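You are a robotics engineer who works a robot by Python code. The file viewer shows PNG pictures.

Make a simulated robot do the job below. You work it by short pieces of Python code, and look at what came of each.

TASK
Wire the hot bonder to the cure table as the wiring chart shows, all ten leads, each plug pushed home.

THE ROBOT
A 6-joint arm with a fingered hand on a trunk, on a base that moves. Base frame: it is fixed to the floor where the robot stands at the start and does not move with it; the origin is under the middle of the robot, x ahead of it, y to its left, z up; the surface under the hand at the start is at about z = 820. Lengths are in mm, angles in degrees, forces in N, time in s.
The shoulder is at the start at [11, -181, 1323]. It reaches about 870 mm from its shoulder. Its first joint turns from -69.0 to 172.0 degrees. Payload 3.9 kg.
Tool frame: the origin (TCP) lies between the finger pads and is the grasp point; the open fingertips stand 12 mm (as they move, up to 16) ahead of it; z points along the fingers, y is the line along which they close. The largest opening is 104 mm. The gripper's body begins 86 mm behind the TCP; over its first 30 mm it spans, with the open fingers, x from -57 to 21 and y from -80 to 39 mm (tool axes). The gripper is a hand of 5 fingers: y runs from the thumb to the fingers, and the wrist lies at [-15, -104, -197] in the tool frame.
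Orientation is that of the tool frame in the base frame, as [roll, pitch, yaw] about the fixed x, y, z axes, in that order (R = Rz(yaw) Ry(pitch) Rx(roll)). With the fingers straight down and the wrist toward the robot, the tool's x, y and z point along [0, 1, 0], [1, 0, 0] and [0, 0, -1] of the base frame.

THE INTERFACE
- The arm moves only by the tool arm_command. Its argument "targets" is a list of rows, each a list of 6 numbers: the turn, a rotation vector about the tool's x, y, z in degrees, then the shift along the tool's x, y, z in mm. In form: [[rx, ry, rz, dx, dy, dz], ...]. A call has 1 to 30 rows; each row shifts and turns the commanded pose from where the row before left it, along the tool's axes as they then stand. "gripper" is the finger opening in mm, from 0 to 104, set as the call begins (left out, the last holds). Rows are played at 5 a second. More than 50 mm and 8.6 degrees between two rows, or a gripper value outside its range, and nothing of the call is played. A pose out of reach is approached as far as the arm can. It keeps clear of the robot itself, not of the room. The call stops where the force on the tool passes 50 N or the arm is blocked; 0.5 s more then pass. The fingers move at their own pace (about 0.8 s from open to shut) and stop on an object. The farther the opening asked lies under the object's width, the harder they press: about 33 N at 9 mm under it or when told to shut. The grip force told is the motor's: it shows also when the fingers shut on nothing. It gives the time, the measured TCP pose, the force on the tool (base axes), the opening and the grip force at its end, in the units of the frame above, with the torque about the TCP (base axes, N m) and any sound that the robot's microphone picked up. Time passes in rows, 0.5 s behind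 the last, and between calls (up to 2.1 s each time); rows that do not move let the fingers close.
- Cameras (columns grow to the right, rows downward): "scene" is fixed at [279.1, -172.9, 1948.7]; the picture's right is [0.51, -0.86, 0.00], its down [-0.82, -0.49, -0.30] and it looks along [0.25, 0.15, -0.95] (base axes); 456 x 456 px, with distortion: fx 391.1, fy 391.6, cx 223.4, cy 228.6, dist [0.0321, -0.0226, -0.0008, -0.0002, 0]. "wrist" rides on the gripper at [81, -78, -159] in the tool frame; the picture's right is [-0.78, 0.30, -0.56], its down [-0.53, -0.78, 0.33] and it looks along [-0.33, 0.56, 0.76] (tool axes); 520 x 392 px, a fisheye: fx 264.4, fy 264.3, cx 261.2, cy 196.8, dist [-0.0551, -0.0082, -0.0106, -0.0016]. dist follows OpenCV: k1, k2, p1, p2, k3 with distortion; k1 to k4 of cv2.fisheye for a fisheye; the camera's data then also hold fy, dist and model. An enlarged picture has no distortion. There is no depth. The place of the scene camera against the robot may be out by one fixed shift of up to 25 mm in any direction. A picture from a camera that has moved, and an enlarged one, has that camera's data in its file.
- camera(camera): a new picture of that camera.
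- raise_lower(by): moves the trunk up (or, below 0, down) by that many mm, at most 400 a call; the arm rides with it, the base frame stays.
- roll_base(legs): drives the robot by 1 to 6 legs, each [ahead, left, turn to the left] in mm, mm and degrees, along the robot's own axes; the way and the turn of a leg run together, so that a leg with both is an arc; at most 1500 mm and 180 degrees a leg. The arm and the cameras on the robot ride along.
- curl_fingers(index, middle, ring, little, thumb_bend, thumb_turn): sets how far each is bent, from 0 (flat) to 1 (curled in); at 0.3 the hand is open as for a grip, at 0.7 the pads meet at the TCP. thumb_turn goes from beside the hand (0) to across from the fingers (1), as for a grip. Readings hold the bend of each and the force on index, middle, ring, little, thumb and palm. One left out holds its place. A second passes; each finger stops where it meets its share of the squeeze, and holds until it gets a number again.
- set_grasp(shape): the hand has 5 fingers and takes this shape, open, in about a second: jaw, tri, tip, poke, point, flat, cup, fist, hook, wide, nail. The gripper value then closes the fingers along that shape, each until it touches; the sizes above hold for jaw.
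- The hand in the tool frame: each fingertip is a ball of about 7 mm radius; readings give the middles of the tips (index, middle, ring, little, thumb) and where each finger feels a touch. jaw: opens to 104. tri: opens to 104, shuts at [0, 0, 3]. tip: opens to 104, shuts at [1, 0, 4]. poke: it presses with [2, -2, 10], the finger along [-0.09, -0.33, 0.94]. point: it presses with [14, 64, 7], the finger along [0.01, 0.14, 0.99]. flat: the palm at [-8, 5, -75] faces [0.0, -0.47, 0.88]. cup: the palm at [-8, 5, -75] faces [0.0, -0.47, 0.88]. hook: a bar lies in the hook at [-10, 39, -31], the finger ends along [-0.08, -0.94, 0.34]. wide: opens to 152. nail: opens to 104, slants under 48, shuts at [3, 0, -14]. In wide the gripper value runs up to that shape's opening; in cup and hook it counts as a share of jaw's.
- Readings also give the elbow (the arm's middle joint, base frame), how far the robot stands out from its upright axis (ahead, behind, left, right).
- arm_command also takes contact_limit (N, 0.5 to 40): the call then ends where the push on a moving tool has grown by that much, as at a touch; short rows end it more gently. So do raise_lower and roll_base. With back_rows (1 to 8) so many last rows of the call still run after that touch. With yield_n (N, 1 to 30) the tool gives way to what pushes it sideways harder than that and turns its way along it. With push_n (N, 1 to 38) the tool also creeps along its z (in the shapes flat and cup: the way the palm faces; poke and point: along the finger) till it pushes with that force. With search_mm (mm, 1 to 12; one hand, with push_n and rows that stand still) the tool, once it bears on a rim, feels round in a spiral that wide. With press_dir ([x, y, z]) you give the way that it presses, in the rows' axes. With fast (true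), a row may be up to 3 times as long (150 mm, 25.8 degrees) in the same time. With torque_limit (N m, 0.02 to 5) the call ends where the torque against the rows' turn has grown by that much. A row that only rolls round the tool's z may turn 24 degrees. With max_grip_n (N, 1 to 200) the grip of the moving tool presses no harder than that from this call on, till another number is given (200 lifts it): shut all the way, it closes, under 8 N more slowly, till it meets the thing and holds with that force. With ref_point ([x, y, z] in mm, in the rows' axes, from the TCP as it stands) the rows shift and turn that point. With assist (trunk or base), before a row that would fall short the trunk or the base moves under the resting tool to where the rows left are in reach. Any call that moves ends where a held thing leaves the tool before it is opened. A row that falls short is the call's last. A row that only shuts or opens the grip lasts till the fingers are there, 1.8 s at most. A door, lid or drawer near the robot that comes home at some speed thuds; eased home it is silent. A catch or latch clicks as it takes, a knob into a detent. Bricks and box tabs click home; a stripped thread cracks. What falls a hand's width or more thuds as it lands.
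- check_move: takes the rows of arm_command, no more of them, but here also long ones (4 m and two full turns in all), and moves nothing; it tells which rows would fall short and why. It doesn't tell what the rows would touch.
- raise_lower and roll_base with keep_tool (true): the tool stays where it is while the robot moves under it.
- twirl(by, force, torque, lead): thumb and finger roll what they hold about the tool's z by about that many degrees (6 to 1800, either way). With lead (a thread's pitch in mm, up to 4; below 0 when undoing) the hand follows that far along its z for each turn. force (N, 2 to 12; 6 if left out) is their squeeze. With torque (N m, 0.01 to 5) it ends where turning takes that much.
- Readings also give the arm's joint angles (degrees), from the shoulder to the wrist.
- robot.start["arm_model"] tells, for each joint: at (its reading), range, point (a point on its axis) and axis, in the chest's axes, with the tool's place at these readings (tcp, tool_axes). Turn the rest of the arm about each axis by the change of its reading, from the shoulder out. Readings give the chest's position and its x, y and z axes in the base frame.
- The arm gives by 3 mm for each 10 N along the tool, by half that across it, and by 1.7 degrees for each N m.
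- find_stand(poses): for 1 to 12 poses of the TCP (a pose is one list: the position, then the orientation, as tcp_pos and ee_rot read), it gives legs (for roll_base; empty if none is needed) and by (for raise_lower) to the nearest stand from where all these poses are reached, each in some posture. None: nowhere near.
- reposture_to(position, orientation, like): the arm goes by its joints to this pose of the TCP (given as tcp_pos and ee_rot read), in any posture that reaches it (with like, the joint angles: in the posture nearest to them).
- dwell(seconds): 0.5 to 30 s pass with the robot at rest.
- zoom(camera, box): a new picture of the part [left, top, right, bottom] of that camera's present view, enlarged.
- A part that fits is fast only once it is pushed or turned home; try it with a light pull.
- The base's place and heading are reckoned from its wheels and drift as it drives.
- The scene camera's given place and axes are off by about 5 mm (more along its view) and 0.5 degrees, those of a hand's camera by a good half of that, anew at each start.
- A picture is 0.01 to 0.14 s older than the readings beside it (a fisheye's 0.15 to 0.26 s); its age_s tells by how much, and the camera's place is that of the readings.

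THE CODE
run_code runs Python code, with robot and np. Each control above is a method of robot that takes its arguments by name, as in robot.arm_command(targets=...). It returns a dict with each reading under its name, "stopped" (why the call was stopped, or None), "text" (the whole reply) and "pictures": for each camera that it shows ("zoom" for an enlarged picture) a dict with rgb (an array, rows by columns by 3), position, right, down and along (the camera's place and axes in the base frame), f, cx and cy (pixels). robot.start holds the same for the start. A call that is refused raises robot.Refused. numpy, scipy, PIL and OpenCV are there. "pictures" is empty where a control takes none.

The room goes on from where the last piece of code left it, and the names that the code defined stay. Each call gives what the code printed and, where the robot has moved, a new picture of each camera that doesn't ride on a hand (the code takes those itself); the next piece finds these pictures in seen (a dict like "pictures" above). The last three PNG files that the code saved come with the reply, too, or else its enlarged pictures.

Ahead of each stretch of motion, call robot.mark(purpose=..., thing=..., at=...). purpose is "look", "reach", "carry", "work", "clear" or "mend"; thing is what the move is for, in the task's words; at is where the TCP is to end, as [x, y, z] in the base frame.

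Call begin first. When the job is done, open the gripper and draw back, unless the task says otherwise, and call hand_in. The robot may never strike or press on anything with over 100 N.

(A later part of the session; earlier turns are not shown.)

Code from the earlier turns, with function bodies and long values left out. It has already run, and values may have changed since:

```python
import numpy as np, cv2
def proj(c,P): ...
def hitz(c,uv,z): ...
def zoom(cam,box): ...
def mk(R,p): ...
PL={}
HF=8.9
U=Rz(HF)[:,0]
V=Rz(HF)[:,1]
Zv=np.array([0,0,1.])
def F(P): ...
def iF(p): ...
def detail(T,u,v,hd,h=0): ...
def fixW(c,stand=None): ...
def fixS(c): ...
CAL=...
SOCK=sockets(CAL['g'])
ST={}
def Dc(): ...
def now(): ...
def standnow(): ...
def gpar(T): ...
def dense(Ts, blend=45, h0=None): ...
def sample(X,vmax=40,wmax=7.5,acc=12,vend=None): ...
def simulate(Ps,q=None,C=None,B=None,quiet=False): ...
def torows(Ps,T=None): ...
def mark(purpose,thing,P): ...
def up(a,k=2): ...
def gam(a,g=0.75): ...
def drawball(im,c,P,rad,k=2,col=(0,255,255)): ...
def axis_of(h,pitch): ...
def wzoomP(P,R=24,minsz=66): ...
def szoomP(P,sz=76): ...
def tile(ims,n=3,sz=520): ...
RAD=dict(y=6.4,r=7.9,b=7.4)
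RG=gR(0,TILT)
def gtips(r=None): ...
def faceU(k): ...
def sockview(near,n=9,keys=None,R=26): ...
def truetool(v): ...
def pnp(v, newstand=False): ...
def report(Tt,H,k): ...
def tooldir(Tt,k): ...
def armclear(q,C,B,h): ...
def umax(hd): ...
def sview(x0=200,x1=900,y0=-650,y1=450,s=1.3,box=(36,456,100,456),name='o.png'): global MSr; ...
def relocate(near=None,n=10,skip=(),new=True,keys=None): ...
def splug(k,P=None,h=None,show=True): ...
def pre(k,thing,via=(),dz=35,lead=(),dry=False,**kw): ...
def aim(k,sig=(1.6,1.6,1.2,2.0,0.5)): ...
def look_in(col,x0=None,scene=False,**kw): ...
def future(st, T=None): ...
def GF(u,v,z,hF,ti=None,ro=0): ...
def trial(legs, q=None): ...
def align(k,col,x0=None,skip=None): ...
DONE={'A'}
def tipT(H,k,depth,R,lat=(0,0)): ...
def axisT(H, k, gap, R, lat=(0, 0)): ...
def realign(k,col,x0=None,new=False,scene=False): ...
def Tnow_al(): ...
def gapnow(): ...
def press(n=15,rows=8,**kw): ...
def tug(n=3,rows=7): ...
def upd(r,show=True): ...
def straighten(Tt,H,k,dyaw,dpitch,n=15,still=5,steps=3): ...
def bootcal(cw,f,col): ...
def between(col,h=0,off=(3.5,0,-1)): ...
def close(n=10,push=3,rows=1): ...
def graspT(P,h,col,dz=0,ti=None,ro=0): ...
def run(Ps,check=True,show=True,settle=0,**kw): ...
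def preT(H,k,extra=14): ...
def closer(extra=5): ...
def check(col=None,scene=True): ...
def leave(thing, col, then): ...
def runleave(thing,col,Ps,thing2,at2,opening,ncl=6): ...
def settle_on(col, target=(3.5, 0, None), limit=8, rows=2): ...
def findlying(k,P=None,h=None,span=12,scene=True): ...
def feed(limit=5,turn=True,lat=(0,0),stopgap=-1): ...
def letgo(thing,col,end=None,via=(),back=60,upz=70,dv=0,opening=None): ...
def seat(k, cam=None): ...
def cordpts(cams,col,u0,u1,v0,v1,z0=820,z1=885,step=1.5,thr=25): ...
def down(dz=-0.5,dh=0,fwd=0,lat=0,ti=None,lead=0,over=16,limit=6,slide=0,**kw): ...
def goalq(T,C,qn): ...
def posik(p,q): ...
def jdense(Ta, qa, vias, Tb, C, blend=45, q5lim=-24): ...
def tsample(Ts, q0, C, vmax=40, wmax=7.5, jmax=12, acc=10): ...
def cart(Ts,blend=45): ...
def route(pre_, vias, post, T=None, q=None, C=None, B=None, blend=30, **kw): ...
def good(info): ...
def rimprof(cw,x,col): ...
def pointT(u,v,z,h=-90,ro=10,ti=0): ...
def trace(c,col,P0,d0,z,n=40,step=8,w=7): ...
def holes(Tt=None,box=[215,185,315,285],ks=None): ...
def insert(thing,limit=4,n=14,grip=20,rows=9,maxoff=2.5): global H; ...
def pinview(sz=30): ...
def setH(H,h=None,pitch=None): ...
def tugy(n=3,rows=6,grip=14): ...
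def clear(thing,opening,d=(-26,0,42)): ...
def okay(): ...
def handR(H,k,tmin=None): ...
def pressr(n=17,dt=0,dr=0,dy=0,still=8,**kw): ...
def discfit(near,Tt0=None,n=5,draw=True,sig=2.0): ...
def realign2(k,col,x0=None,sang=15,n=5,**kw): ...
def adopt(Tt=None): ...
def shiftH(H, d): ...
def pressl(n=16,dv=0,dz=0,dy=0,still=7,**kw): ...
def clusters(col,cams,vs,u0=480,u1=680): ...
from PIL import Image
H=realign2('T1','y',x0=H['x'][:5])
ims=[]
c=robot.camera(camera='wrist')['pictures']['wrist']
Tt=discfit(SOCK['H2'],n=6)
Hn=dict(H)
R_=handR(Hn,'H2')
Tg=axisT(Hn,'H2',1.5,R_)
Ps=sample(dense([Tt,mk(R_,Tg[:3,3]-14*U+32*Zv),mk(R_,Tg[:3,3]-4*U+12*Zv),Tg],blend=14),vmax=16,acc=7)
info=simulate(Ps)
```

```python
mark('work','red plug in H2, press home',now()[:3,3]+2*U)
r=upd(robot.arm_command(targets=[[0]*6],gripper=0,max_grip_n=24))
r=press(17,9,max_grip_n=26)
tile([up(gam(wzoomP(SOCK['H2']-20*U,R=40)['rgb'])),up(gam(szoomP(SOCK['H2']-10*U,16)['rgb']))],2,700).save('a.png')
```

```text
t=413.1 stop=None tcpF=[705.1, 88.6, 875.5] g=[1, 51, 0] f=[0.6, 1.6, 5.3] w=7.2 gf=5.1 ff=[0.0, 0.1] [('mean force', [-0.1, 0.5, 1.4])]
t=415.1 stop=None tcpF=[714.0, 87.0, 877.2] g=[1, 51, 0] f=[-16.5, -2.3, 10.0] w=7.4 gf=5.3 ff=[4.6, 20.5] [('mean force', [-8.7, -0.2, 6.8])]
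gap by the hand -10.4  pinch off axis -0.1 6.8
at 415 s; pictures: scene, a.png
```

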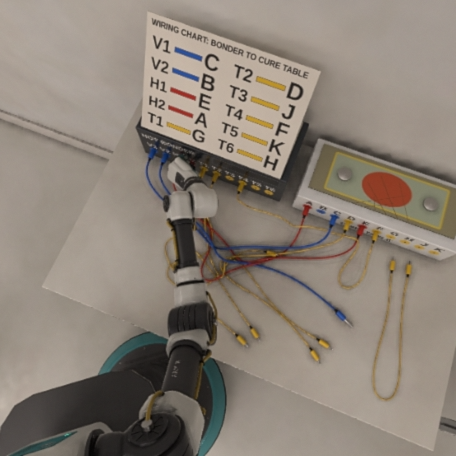

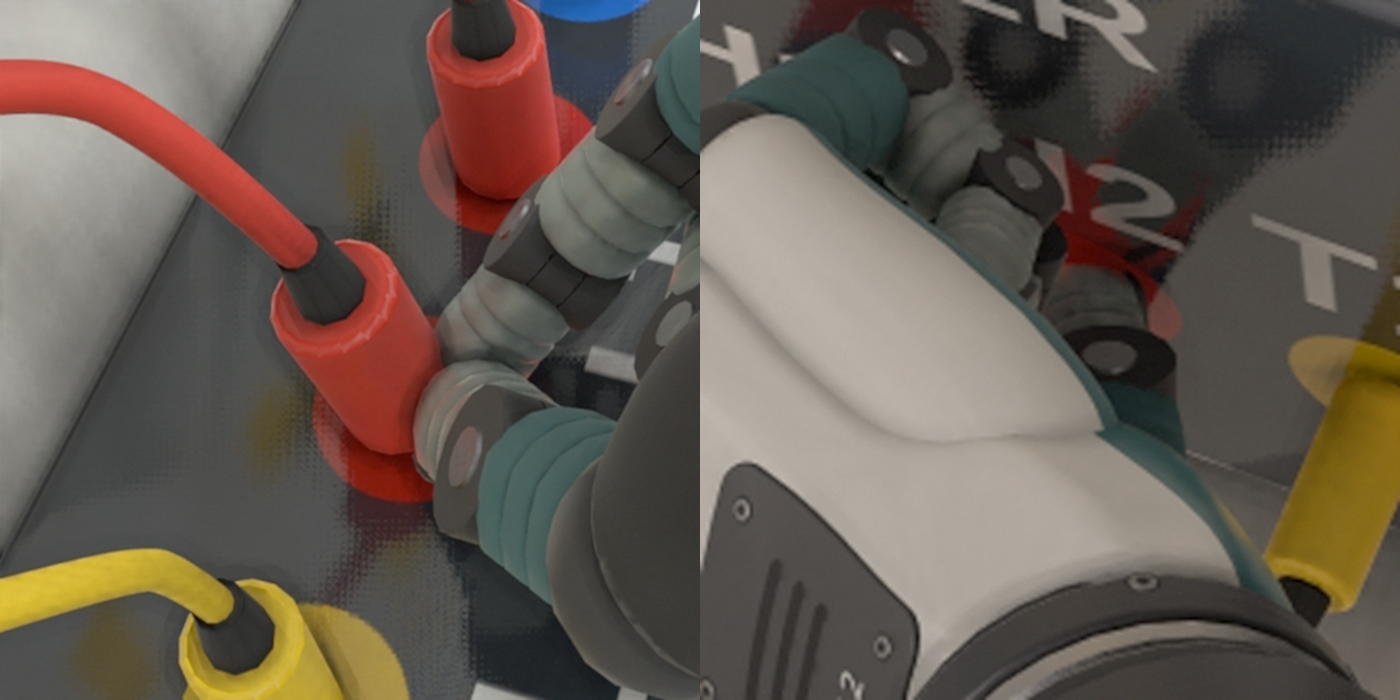

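```python
Tn=Tnow_al(); Tg2=mk(R_,Tg[:3,3]-4.8*Zv-1.5*U)
mark('mend','red plug in H2',Tg2[:3,3])
Ps=[mk(R_,Tn[:3,3]-7*U+1*Zv),mk(R_,Tn[:3,3]-12*U+2*Zv),mk(R_,Tn[:3,3]-13*U+1*Zv),mk(R_,Tg2[:3,3]+8*Zv),mk(R_,Tg2[:3,3]+3*Zv),Tg2,Tg2]
r=upd(robot.arm_command(targets=torows(Ps,Tn),gripper=24))
Tt=discfit(SOCK['H2'],n=5); ST['al']=('H2',Hn,Tt,ST['r'])
gt=gtips(); Gm=Tt@mk(RG.T,np.zeros(3))
for i in (0,4): print('tip',i,np.round(F((Gm@np.r_[gt[i],1])[:3])-F(SOCK['H2']),1))
tile([up(gam(wzoomP(SOCK['H2']-20*U,R=40)['rgb'])),up(gam(szoomP(SOCK['H2']-10*U,16)['rgb']))],2,700).save('a.png')
```

```text
t=416.8 stop=None tcpF=[708.4, 86.7, 859.9] g=[1, 51, -1] f=[-0.8, -0.2, 1.8] w=24.3 gf=0.1 ff=[1.7, 1.3] 
discfit [('H2', 21), ('H1', 18), ('T1', 51), ('V2', 21), ('T2', 58)] inl 147 169 x [0.15, -1.06, 0.62, -0.03, 0.01, -0.01] tcp shift [-0.11, 1.13, -0.14]
tip 0 [-12.5  17.5  -6.6]
tip 4 [-12.8 -18.9  -5.6]
at 417 s; pictures: scene, a.png
```

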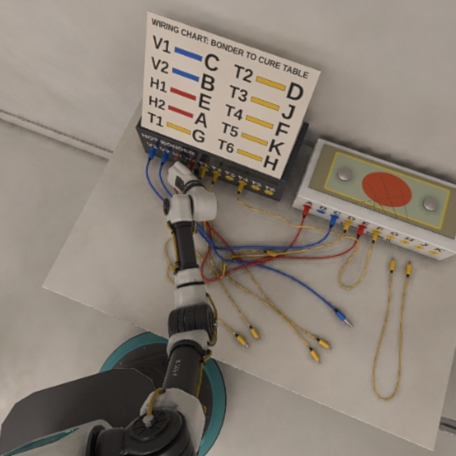

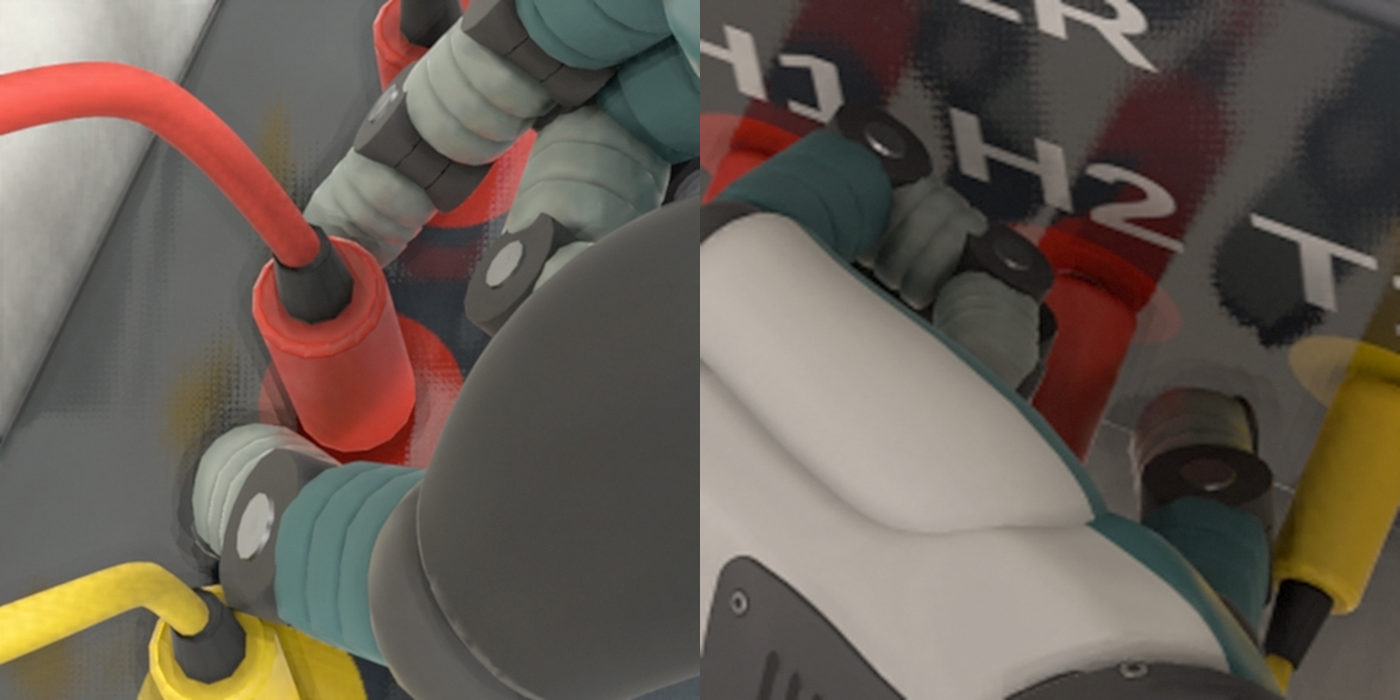

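```python
Tn=Tnow_al()
Ps=[mk(Tn[:3,:3],Tn[:3,3]-3.5*U+3.0*Zv+0.4*V),mk(Tn[:3,:3],Tn[:3,3]-7*U+6.3*Zv+0.8*V)]
r=upd(robot.arm_command(targets=torows(Ps,Tn)+[[0]*6]))
def tipsat(k):
    gt=gtips(); Gm=Tnow_al()@mk(RG.T,np.zeros(3))
    for i in (0,4): print('tip',i,np.round(F((Gm@np.r_[gt[i],1])[:3])-F(SOCK[k]),1),end='; ')
    print()
tipsat('H2')
r=upd(robot.arm_command(targets=[[0]*6]*2,gripper=0,max_grip_n=10)); tipsat('H2')
tile([up(gam(wzoomP(SOCK['H2']-20*U,R=40)['rgb'])),up(gam(szoomP(SOCK['H2']-10*U,16)['rgb']))],2,700).save('a.png')
```

```text
t=417.7 stop=None tcpF=[700.9, 86.7, 866.1] g=[2, 51, 0] f=[-0.0, 0.4, -0.1] w=25.0 gf=0.0 ff=[0.1, 0.0] 
tip 0 [-20.   17.4  -0.4]; tip 4 [-20.  -20.4   0.2]; 
t=419.5 stop=None tcpF=[701.4, 86.3, 866.2] g=[1, 51, -1] f=[0.2, -0.2, -0.2] w=12.1 gf=10.1 ff=[8.7, 9.3] [('mean force', [0.2, -0.5, 0.3])]
tip 0 [-20.3   9.6  -0.8]; tip 4 [-19.6 -14.1   1. ];
at 419 s; pictures: scene, a.png
```

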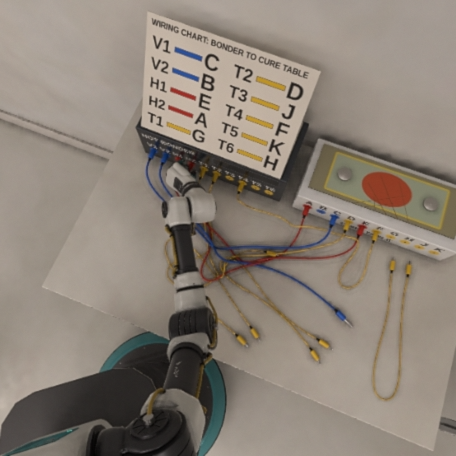

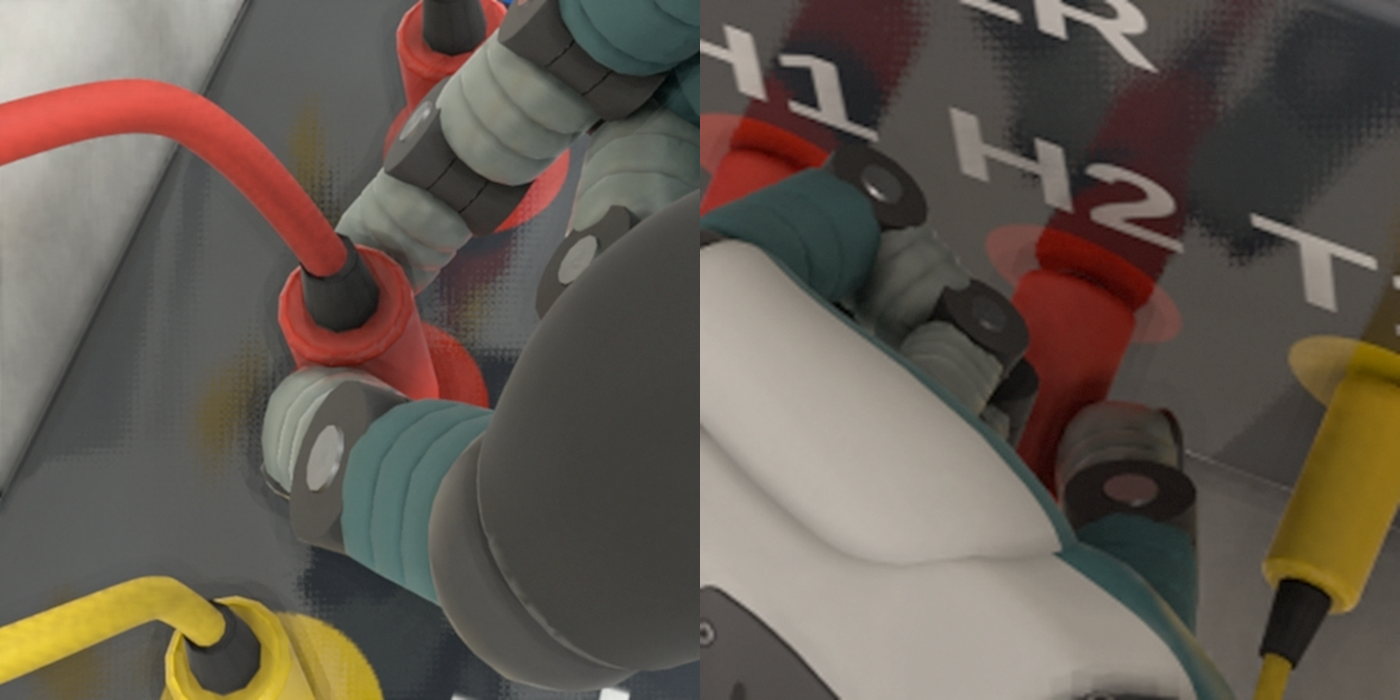

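```python
mark('work','red plug in H2, press home',now()[:3,3]+2*U)
r=press(17,10,max_grip_n=25); tipsat('H2')
tile([up(gam(wzoomP(SOCK['H2']-20*U,R=40)['rgb'])),up(gam(szoomP(SOCK['H2']-10*U,16)['rgb']))],2,700).save('a.png')
```

```text
t=421.6 stop=None tcpF=[705.3, 89.0, 865.5] g=[2, 50, 0] f=[-17.0, -1.2, 2.8] w=10.3 gf=24.5 ff=[25.4, 27.4] [('mean force', [-13.5, -0.9, 1.6])]
gap by the hand -0.8  pinch off axis 0.7 -2.2
tip 0 [-17.3  13.2  -1.3]; tip 4 [-17.3 -10.1  -1.3];
at 422 s; pictures: scene, a.png
```

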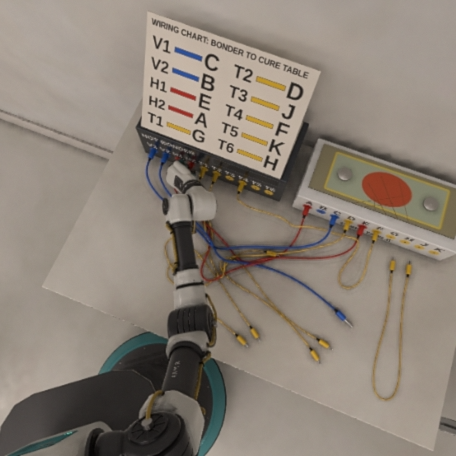

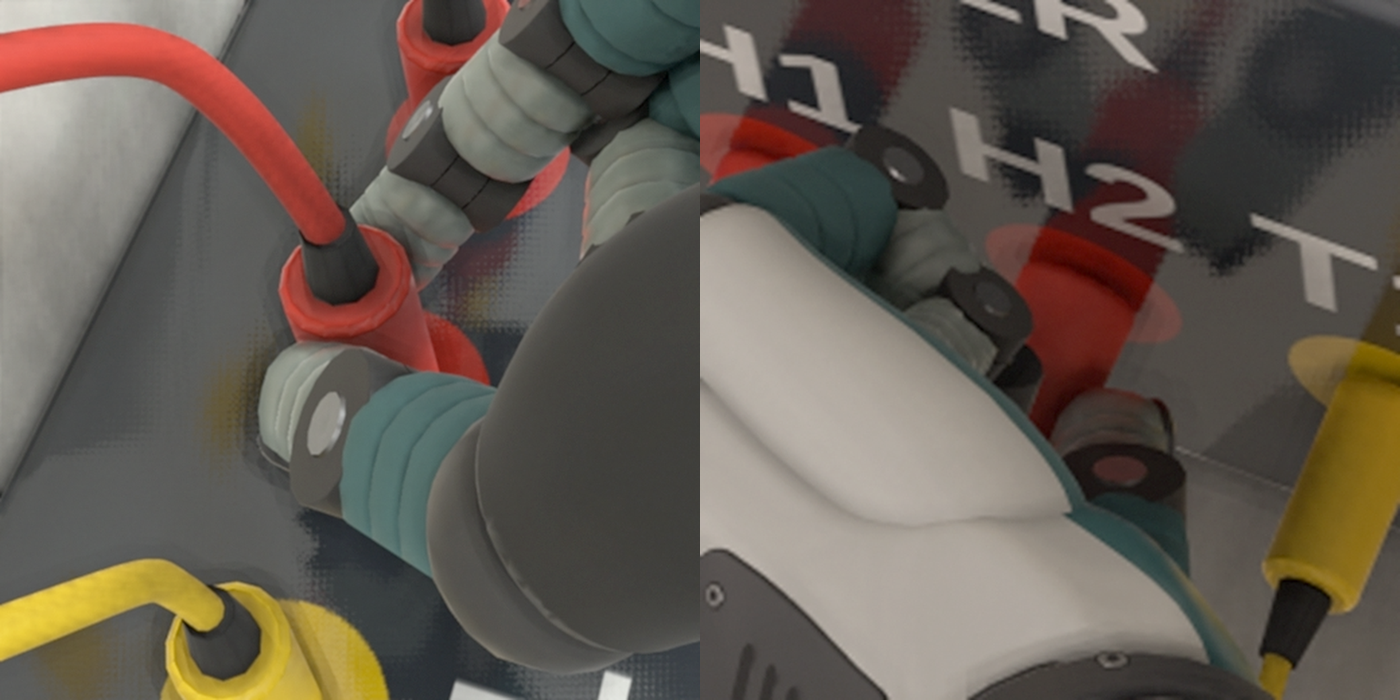

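```python
r=tugy(n=1.2,rows=6,grip=16); tipsat('H2')
im=splug('y4b',P=iF([560,-235,827]),h=-90+HF)
tile([im,up(gam(szoomP(SOCK['H2']-10*U,16)['rgb']))],2,700).save('a.png')
```

```text
t=423.4 stop=None tcpF=[704.1, 87.6, 867.3] g=[1, 51, -1] f=[4.8, -1.1, 2.3] w=11.1 gf=15.8 ff=[12.6, 14.1] [('mean force', [0.6, -0.5, 0.9])]
gap by the hand 0.4  pinch off axis -0.7 -0.3
tip 0 [-19.6  11.5  -3.3]; tip 4 [-18.3 -11.7   0.4]; 
y4b F [ 562.3 -237.4  826.6] hF -82.4 inl 98 108 moved 162.3
at 423 s; pictures: scene, a.png
```

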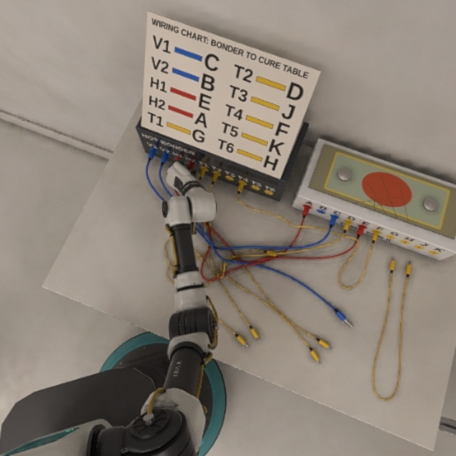

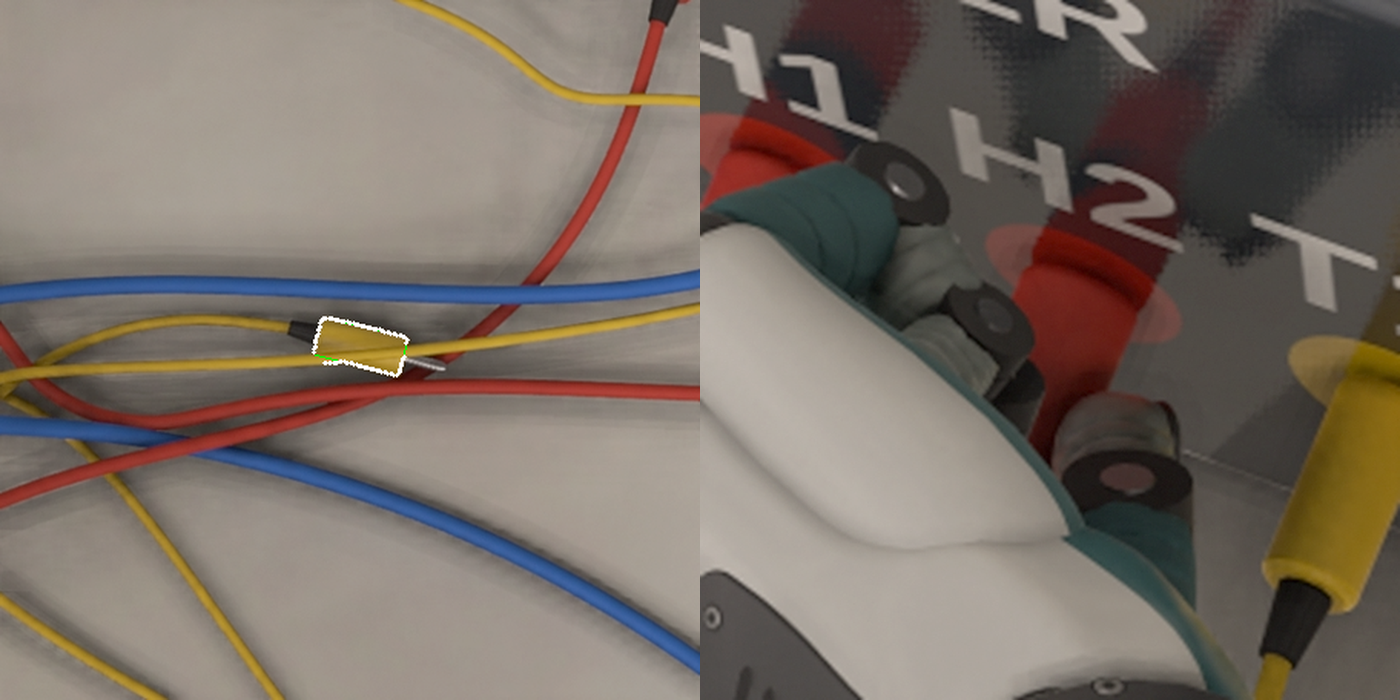

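```python
P,h=PL['y4b']; T=now()
Tpre=graspT(P,h,'y',dz=42,ti=51); print(F(Tpre[:3,3]))
Ts=[mk(T[:3,:3],T[:3,3]-9*U+20*Zv),GF(660,72,912,-5,50),GF(590,-90,912,-48,50),GF(562,-205,895,-78,51),Tpre]
Ps=[T,T]+sample(dense([T]+Ts,blend=30),vmax=38,acc=9); info=simulate(Ps); print(good(info))
Tg=graspT(P,h,'y',dz=-1.5,ti=51); print(detail(Tg,*standnow()))
```

```text
[ 561.5 -231.1  871.6]
sim n=19 err 0.0 dq 12 col 23 tb 59 bx 50 |q5| 34 jm [63, 33, 47, 123, 41, 83] end [-3, 20, 87, -40, -74, 23]
True
m 0 q [-2, 18, 78, -44, -68, 29] col 59 tb 16 bx 157
at 423 s; pictures: none, as the robot has not moved
```

```python
mark('clear','red plug in H2',Ts[1][:3,3]); 
r=run(Ps[:7],gripper=24); mark('reach','yellow lead plug for socket G',Tpre[:3,3])
Ps2=sample(dense([now()]+Ts[2:],blend=30),vmax=38,acc=12); r=run(Ps2,settle=1,gripper=12)
im=findlying('y4b',span=4)
c=robot.camera(camera='wrist')['pictures']['wrist']; up(gam(c['rgb'])).save('w.png')
tile([im,up(gam(szoomP(P)['rgb']))],2,800).save('a.png'); sview()
```

```text
t=426.9 stop=None tcpF=[638.7, 29.9, 910.8] g=[-16, 50, 0] f=[-0.9, -0.5, -0.1] w=24.1 gf=0.0 ff=[0.0, 0.0] 
t=430.1 stop=None tcpF=[561.3, -232.5, 871.9] g=[-83, 51, 0] f=[0.1, 0.6, 1.1] w=13.3 gf=0.0 ff=[0.1, 0.0] 
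y4b F [ 559.9 -233.4  829.5] hF -81.7 85 90 [0.9 1.1 0.6 0.4]
at 430 s; pictures: scene, w.png, a.png, o.png
```

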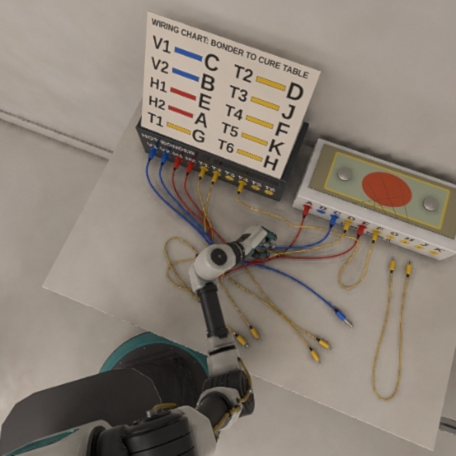

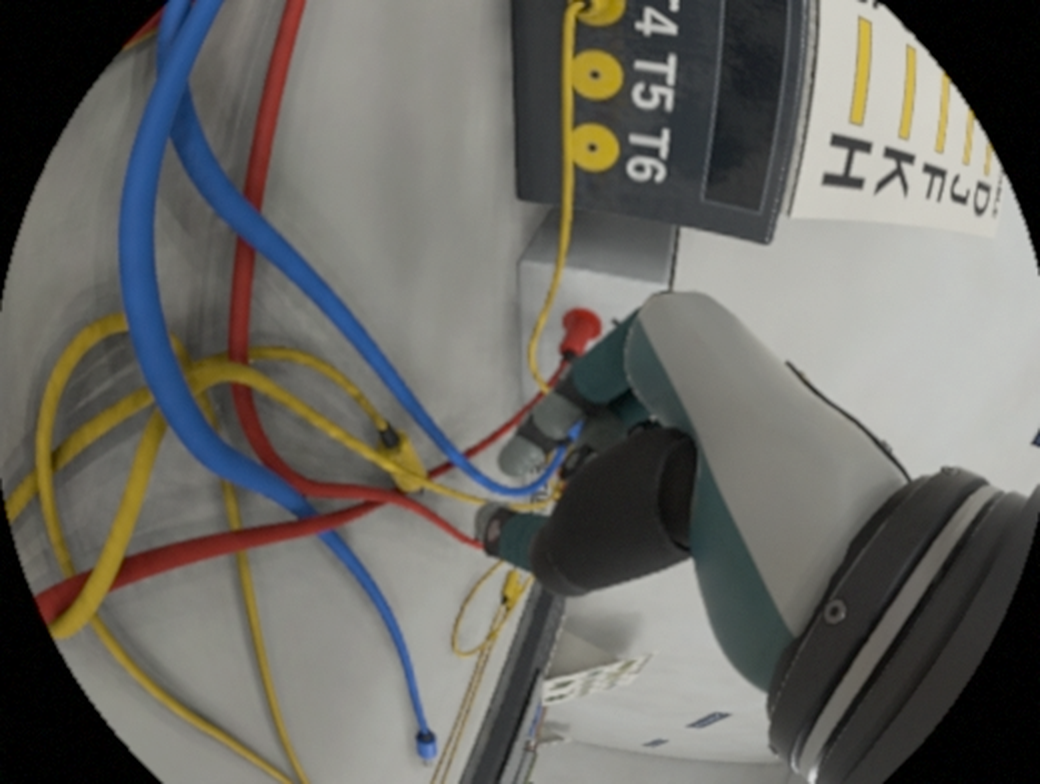

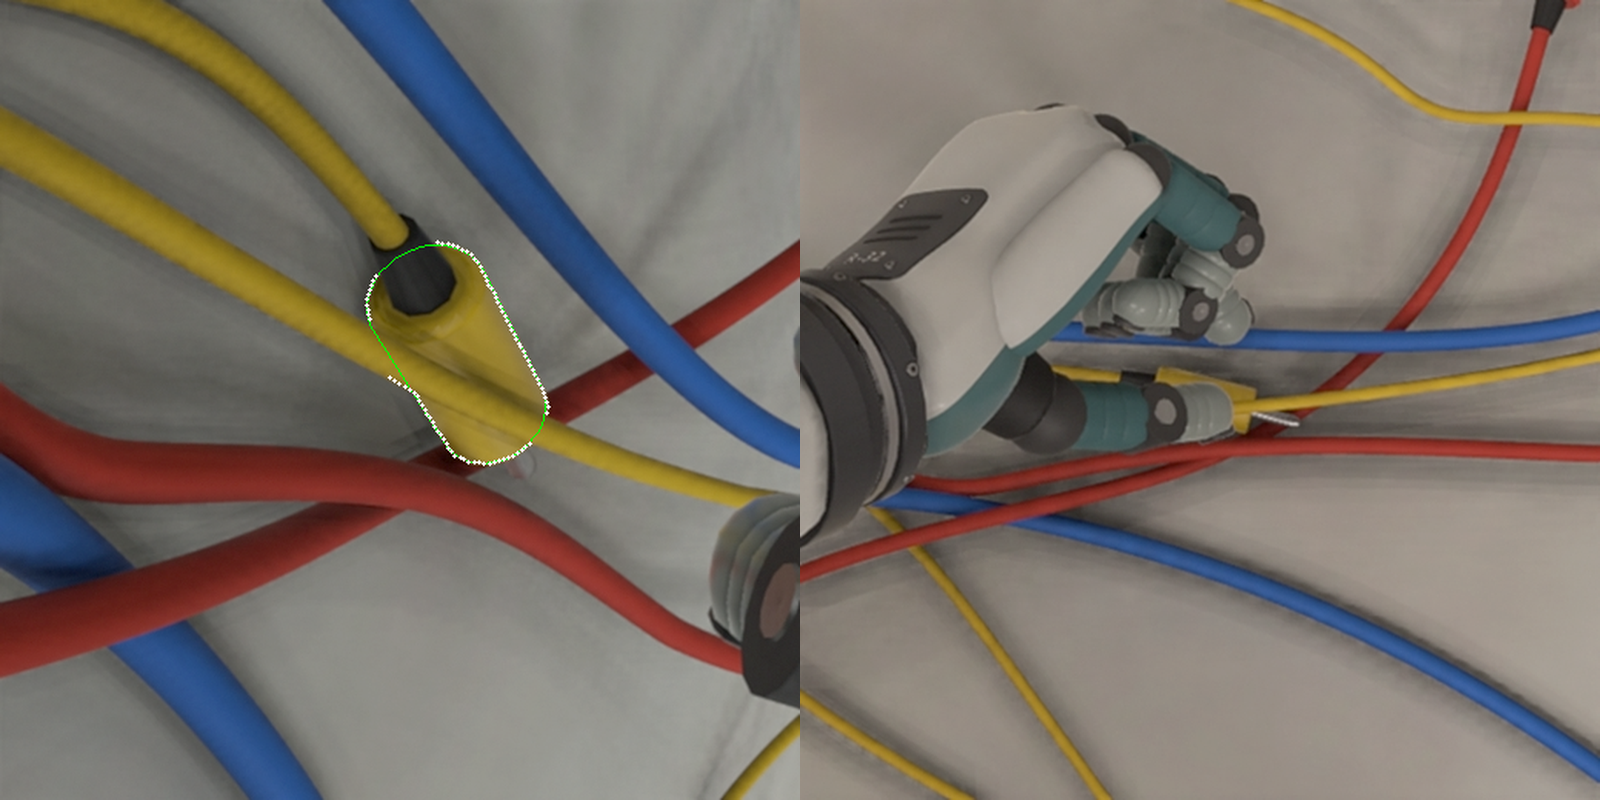

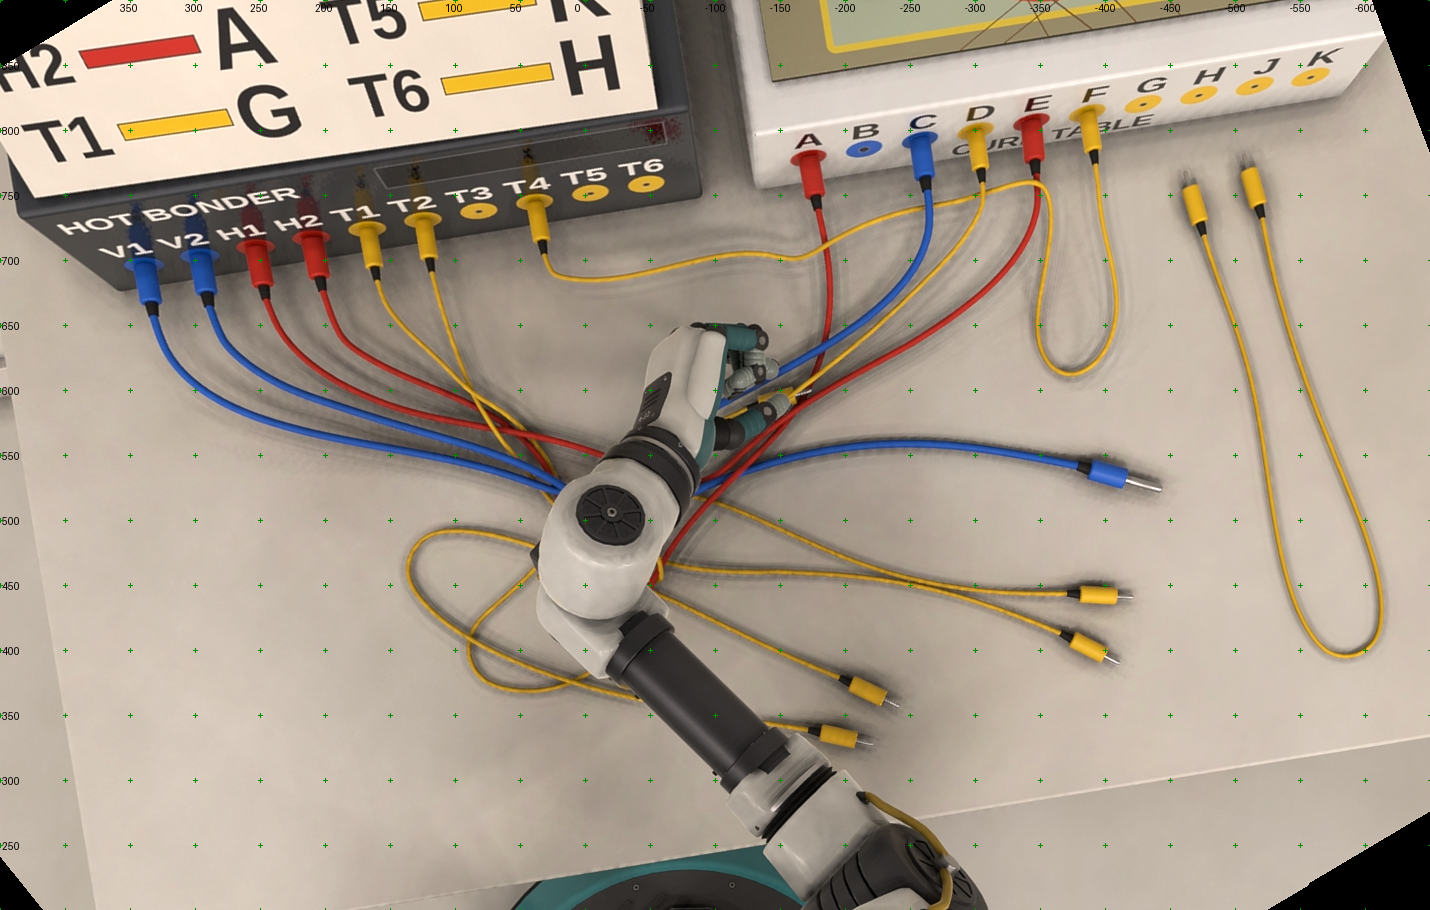

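```python
cw=fixW(wzoomP(P,R=75,minsz=150)); cs=fixS(szoomP(P))
for col in 'ybr':
    print(col); clusters(col,[cw,cs],[-200,-215,-230,-245,-255,-265,-280],500,620)
```

```text
y
y -200 [([557, 824], 34)]
y -230 [([566, 829], 27)]
y -245 [([564, 837], 155)]
y -255 [([567, 833], 135)]
y -265 [([572, 832], 113)]
y -280 [([580, 833], 105)]
b
b -200 [([564, 835], 42)]
b -215 [([512, 833], 61), ([570, 836], 43)]
b -230 [([574, 837], 43), ([516, 826], 96)]
b -245 [([517, 825], 86), ([582, 834], 105)]
b -255 [([518, 825], 77), ([574, 872], 22), ([586, 836], 127)]
b -265 [([519, 824], 76), ([586, 846], 198)]
b -280 [([519, 824], 65), ([593, 845], 220)]
r
r -200 [([512, 834], 44), ([519, 842], 27), ([522, 829], 83)]
r -215 [([522, 830], 44), ([532, 832], 105), ([527, 820], 13)]
r -230 [([539, 837], 230)]
r -245 [([547, 839], 225)]
r -255 [([551, 840], 207)]
r -265 [([556, 839], 199)]
r -280 [([563, 836], 169), ([603, 836], 28)]
at 430 s; pictures: 1856_zoom.png, 1857_zoom.png
```

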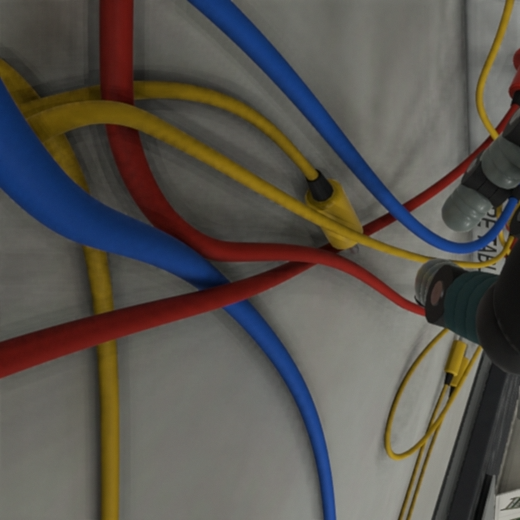

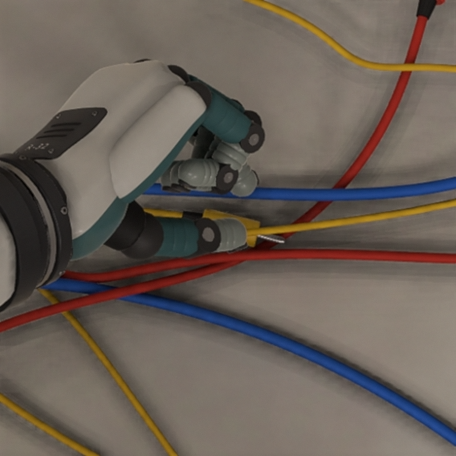

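```python
from scipy.interpolate import interp1d
c0=fixS(szoomP(np.r_[iF([560,-235,827])[:2],CAL['zt']+RAD['y']]))
def curve3(cs_,sp,cw_,wp,zs=np.arange(820,870,0.25)):
    wp=np.array(wp,float); s=np.r_[0,np.cumsum(np.linalg.norm(np.diff(wp,axis=0),axis=1))]; W=interp1d(s,wp,axis=0,kind='quadratic')(np.linspace(0,s[-1],600)); out=[]
    for p in sp:
        Pz=np.array([hitz(cs_,np.array(p,float),z) for z in zs]); q=proj(cw_,Pz); d=np.linalg.norm(q[:,None]-W[None],axis=2).min(1); i=d.argmin(); out.append(np.r_[F(Pz[i]),d[i]])
    return np.array(out)
sc=lambda L:[((x+0.5)*456/700-0.5,(y+0.5)*456/700-0.5) for x,y in L]
Y1=curve3(c0,sc([(80,370),(150,366),(200,364),(250,361),(315,357),(400,351),(500,342)]),cw,[(60,120),(100,112),(150,126),(200,151),(250,181),(300,207),(350,234),(400,254),(450,265)])
B1=curve3(c0,sc([(100,288),(150,286),(200,286),(250,288),(350,291),(450,294)]),cw,[(205,0),(260,50),(300,95),(340,145),(380,195),(420,233),(460,247)])
R1=curve3(c0,sc([(150,421),(200,418),(250,410),(350,392),(450,387)]),cw,[(130,170),(160,210),(200,243),(250,253),(300,255),(350,270),(400,300)])
Y4=curve3(c0,sc([(100,340),(150,326),(200,320),(250,323),(285,328)]),cw,[(60,100),(140,90),(200,96),(250,118),(290,150),(312,176)])
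for n_,a in (('y1',Y1),('b1',B1),('r1',R1),('y4',Y4)): print(n_); print(a.round(1))
print(gtips())
```

```text
y1
[[ 522.3 -156.4  822.     0. ]
 [ 526.6 -177.3  843.8    0.1]
 [ 535.7 -191.6  833.8    0. ]
 [ 539.5 -206.   845.5    0. ]
 [ 548.7 -224.6  844.5    0.3]
 [ 561.6 -249.1  840.8    0.2]
 [ 576.9 -277.7  838.8    0.1]]
b1
[[ 546.7 -153.1  835.2    0.1]
 [ 553.8 -167.7  833.5    0.3]
 [ 560.  -182.6  832.8    0.2]
 [ 565.3 -197.7  833.     0.1]
 [ 576.6 -227.9  832.2    0.2]
 [ 587.7 -258.   832.5    0.2]]
r1
[[ 515.3 -183.2  821.     0.1]
 [ 520.4 -197.8  829.     0.2]
 [ 528.9 -211.7  828.5    0.2]
 [ 545.3 -239.2  832.5    0.1]
 [ 556.7 -267.7  840.2    0.1]]
y4
[[ 526.6 -159.9  852.     0.1]
 [ 542.1 -172.3  830.8    0.1]
 [ 552.2 -186.4  822.2    0.1]
 [ 556.6 -201.8  825.     0.2]
 [ 559.  -212.8  826.     0.3]]
[[  2.8  11.9  -3.7]
 [-28.2  -2.8  38.9]
 [-23.8  -6.6  55.6]
 [-20.6  -8.6  68.1]
 [  2.3 -14.1  -3. ]]
at 430 s; pictures: 1858_zoom.png
```

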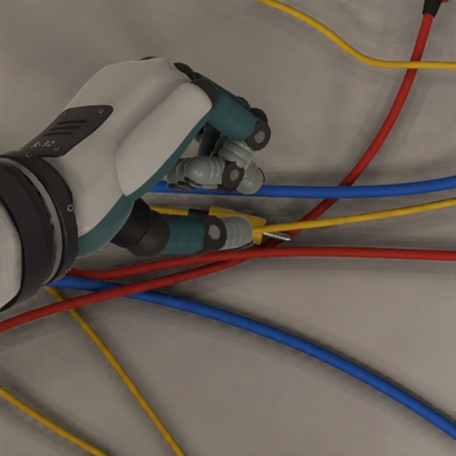

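```python
k_,f_,Tt_,c_=ST['aim']; f_=dict(f_); f_['P']=iF([562.2,-237.2,826.9]); f_['h']=-82+HF; ST['aim']=(k_,f_,Tt_,c_)
def TM(u,v,z,hF,ti=51,ro=0,mid=np.array([2.5,-1.0,-3.4])):
    T=GF(u,v,z,hF,ti,ro); Gm=T@mk(RG.T,np.zeros(3)); return mk(T[:3,:3],T[:3,3]+iF([u,v,z])-(Gm@np.r_[mid,1])[:3])
Tt=Dc()@now(); print(F((Tt@mk(RG.T,np.zeros(3))@np.r_[2.5,-1,-3.4,1])[:3]), F(Tt[:3,3]))
Tg=graspT(f_['P'],f_['h'],'y',-1.5,51); print('final mid',F((Tg@mk(RG.T,np.zeros(3))@np.r_[2.5,-1,-3.4,1])[:3]))
Ps=[TM(565,-234,866,-82),TM(570,-233,860,-82),TM(572.5,-232,852,-82),TM(572.5,-232,846,-82),TM(570.5,-232,843,-82),TM(566,-232.5,842,-82),TM(562,-233,841,-82),TM(561,-233,840.5,-82)]
info=simulate(Ps); mark('reach','yellow lead plug for socket G',Tg[:3,3])
r=upd(robot.arm_command(targets=torows(Ps,Tt),gripper=1,max_grip_n=5,contact_limit=4))
tile([up(gam(wzoomP(f_['P'],R=40,minsz=90)['rgb'])),up(gam(szoomP(f_['P'])['rgb']))],2,800).save('a.png'); print(gtips()[[0,4]])
```

```text
[ 561.3 -220.4  868.7] [ 561.8 -217.6  871.9]
final mid [ 560.7 -233.7  825.1]
sim n=8 err 0.0 dq 2 col 59 tb 31 bx 146 |q5| 69 jm [64, 42, 56, 121, 40, 145] end [-2, 19, 81, -43, -70, 27]
t=432.7 stop=None tcpF=[561.0, -245.2, 844.5] g=[-83, 51, 0] f=[-0.6, 0.2, 0.4] w=0.0 gf=5.7 ff=[0.1, 0.0] 
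[[ 2.5  5.2 -3.9]
 [ 1.9 -4.8 -2.6]]
at 433 s; pictures: scene, a.png
```

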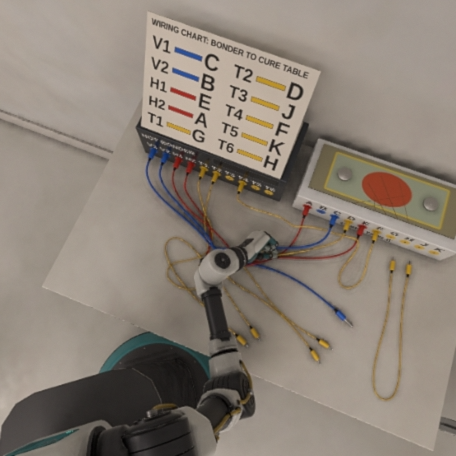

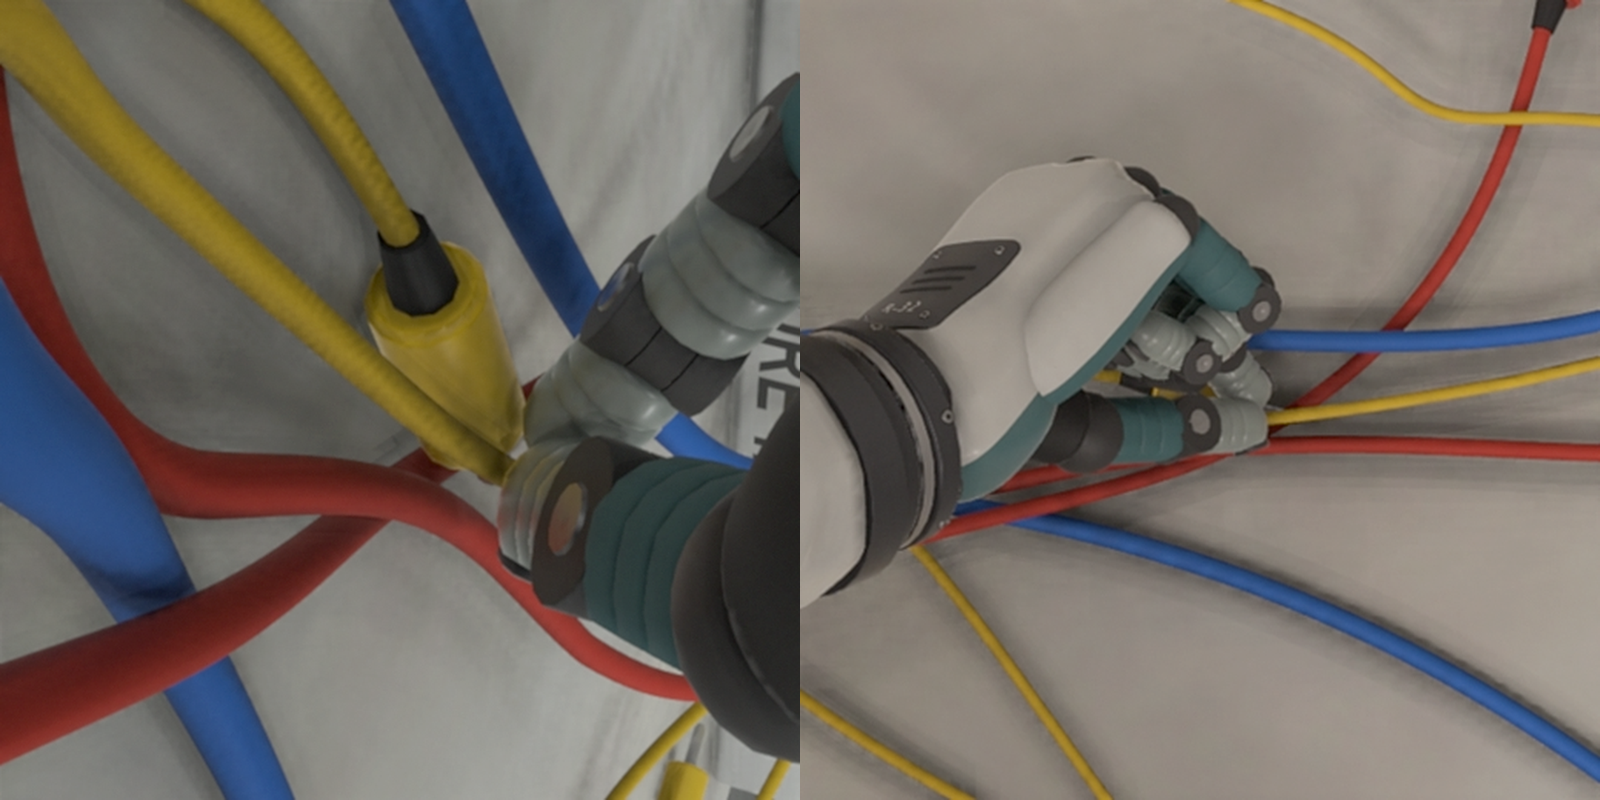

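```python
Tt=now()
Ps=[TM(562,-246,848,-82),TM(567,-240,854,-82),TM(572.5,-233,852,-82),TM(573,-231,846,-82),TM(571,-231,842.7,-82),TM(566.5,-232,841.6,-82),TM(562,-233,840.8,-82),TM(560.7,-233,840.3,-82)]
mark('mend','yellow lead plug for socket G',Tg[:3,3])
r=upd(robot.arm_command(targets=torows(Ps,Tt),contact_limit=4))
tile([up(gam(wzoomP(f_['P'],R=40,minsz=90)['rgb'])),up(gam(szoomP(f_['P'])['rgb']))],2,800).save('a.png'); print(gtips()[[0,4]])
```

```text
t=435.2 stop=None tcpF=[560.5, -230.7, 843.4] g=[-82, 51, 0] f=[-0.0, 1.0, -0.3] w=0.0 gf=5.2 ff=[0.1, 0.0] 
[[ 2.5  5.2 -3.9]
 [ 1.9 -4.8 -2.6]]
at 435 s; pictures: scene, a.png
```

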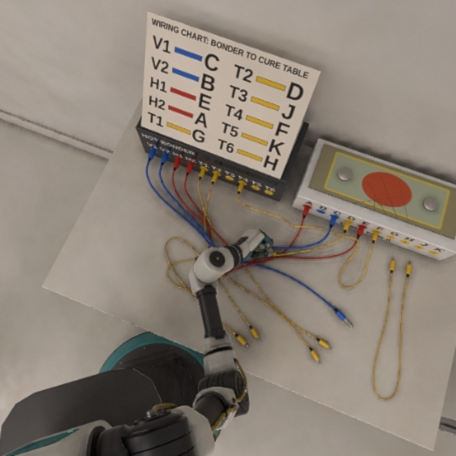

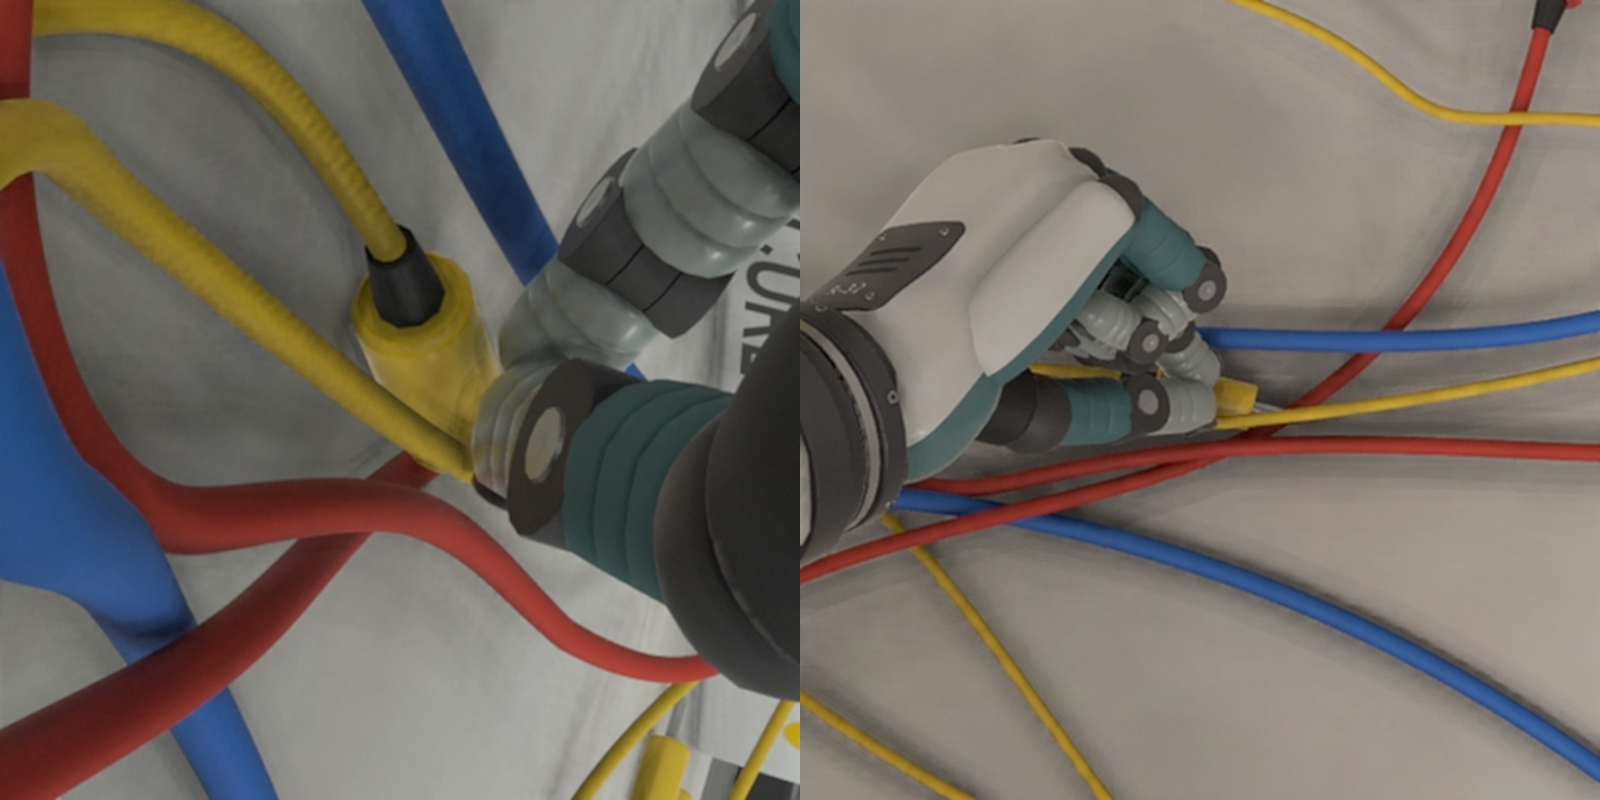

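```python
Gm=now()@mk(RG.T,np.zeros(3)); gt=gtips(); tp=[(Gm@np.r_[gt[i],1])[:3] for i in (0,4)]; print([F(t) for t in tp])
cs=fixS(zoom('scene',[int(x) for x in np.r_[proj(fixS(seen['scene']),tp[1][None])[0]-20,proj(fixS(seen['scene']),tp[1][None])[0]+20]])); a=up(gam(cs['rgb']),2)
cw=fixW(wzoomP(tp[1],R=22,minsz=60)); b=up(gam(cw['rgb']),2)
for t in tp: drawball(a,cs,t,7); drawball(b,cw,t,7)
tile([a,b],2,850).save('a.png')
```

```text
[array([ 566. , -232.7,  839.6]), array([ 556. , -233.4,  841. ])]
at 435 s; pictures: a.png
```

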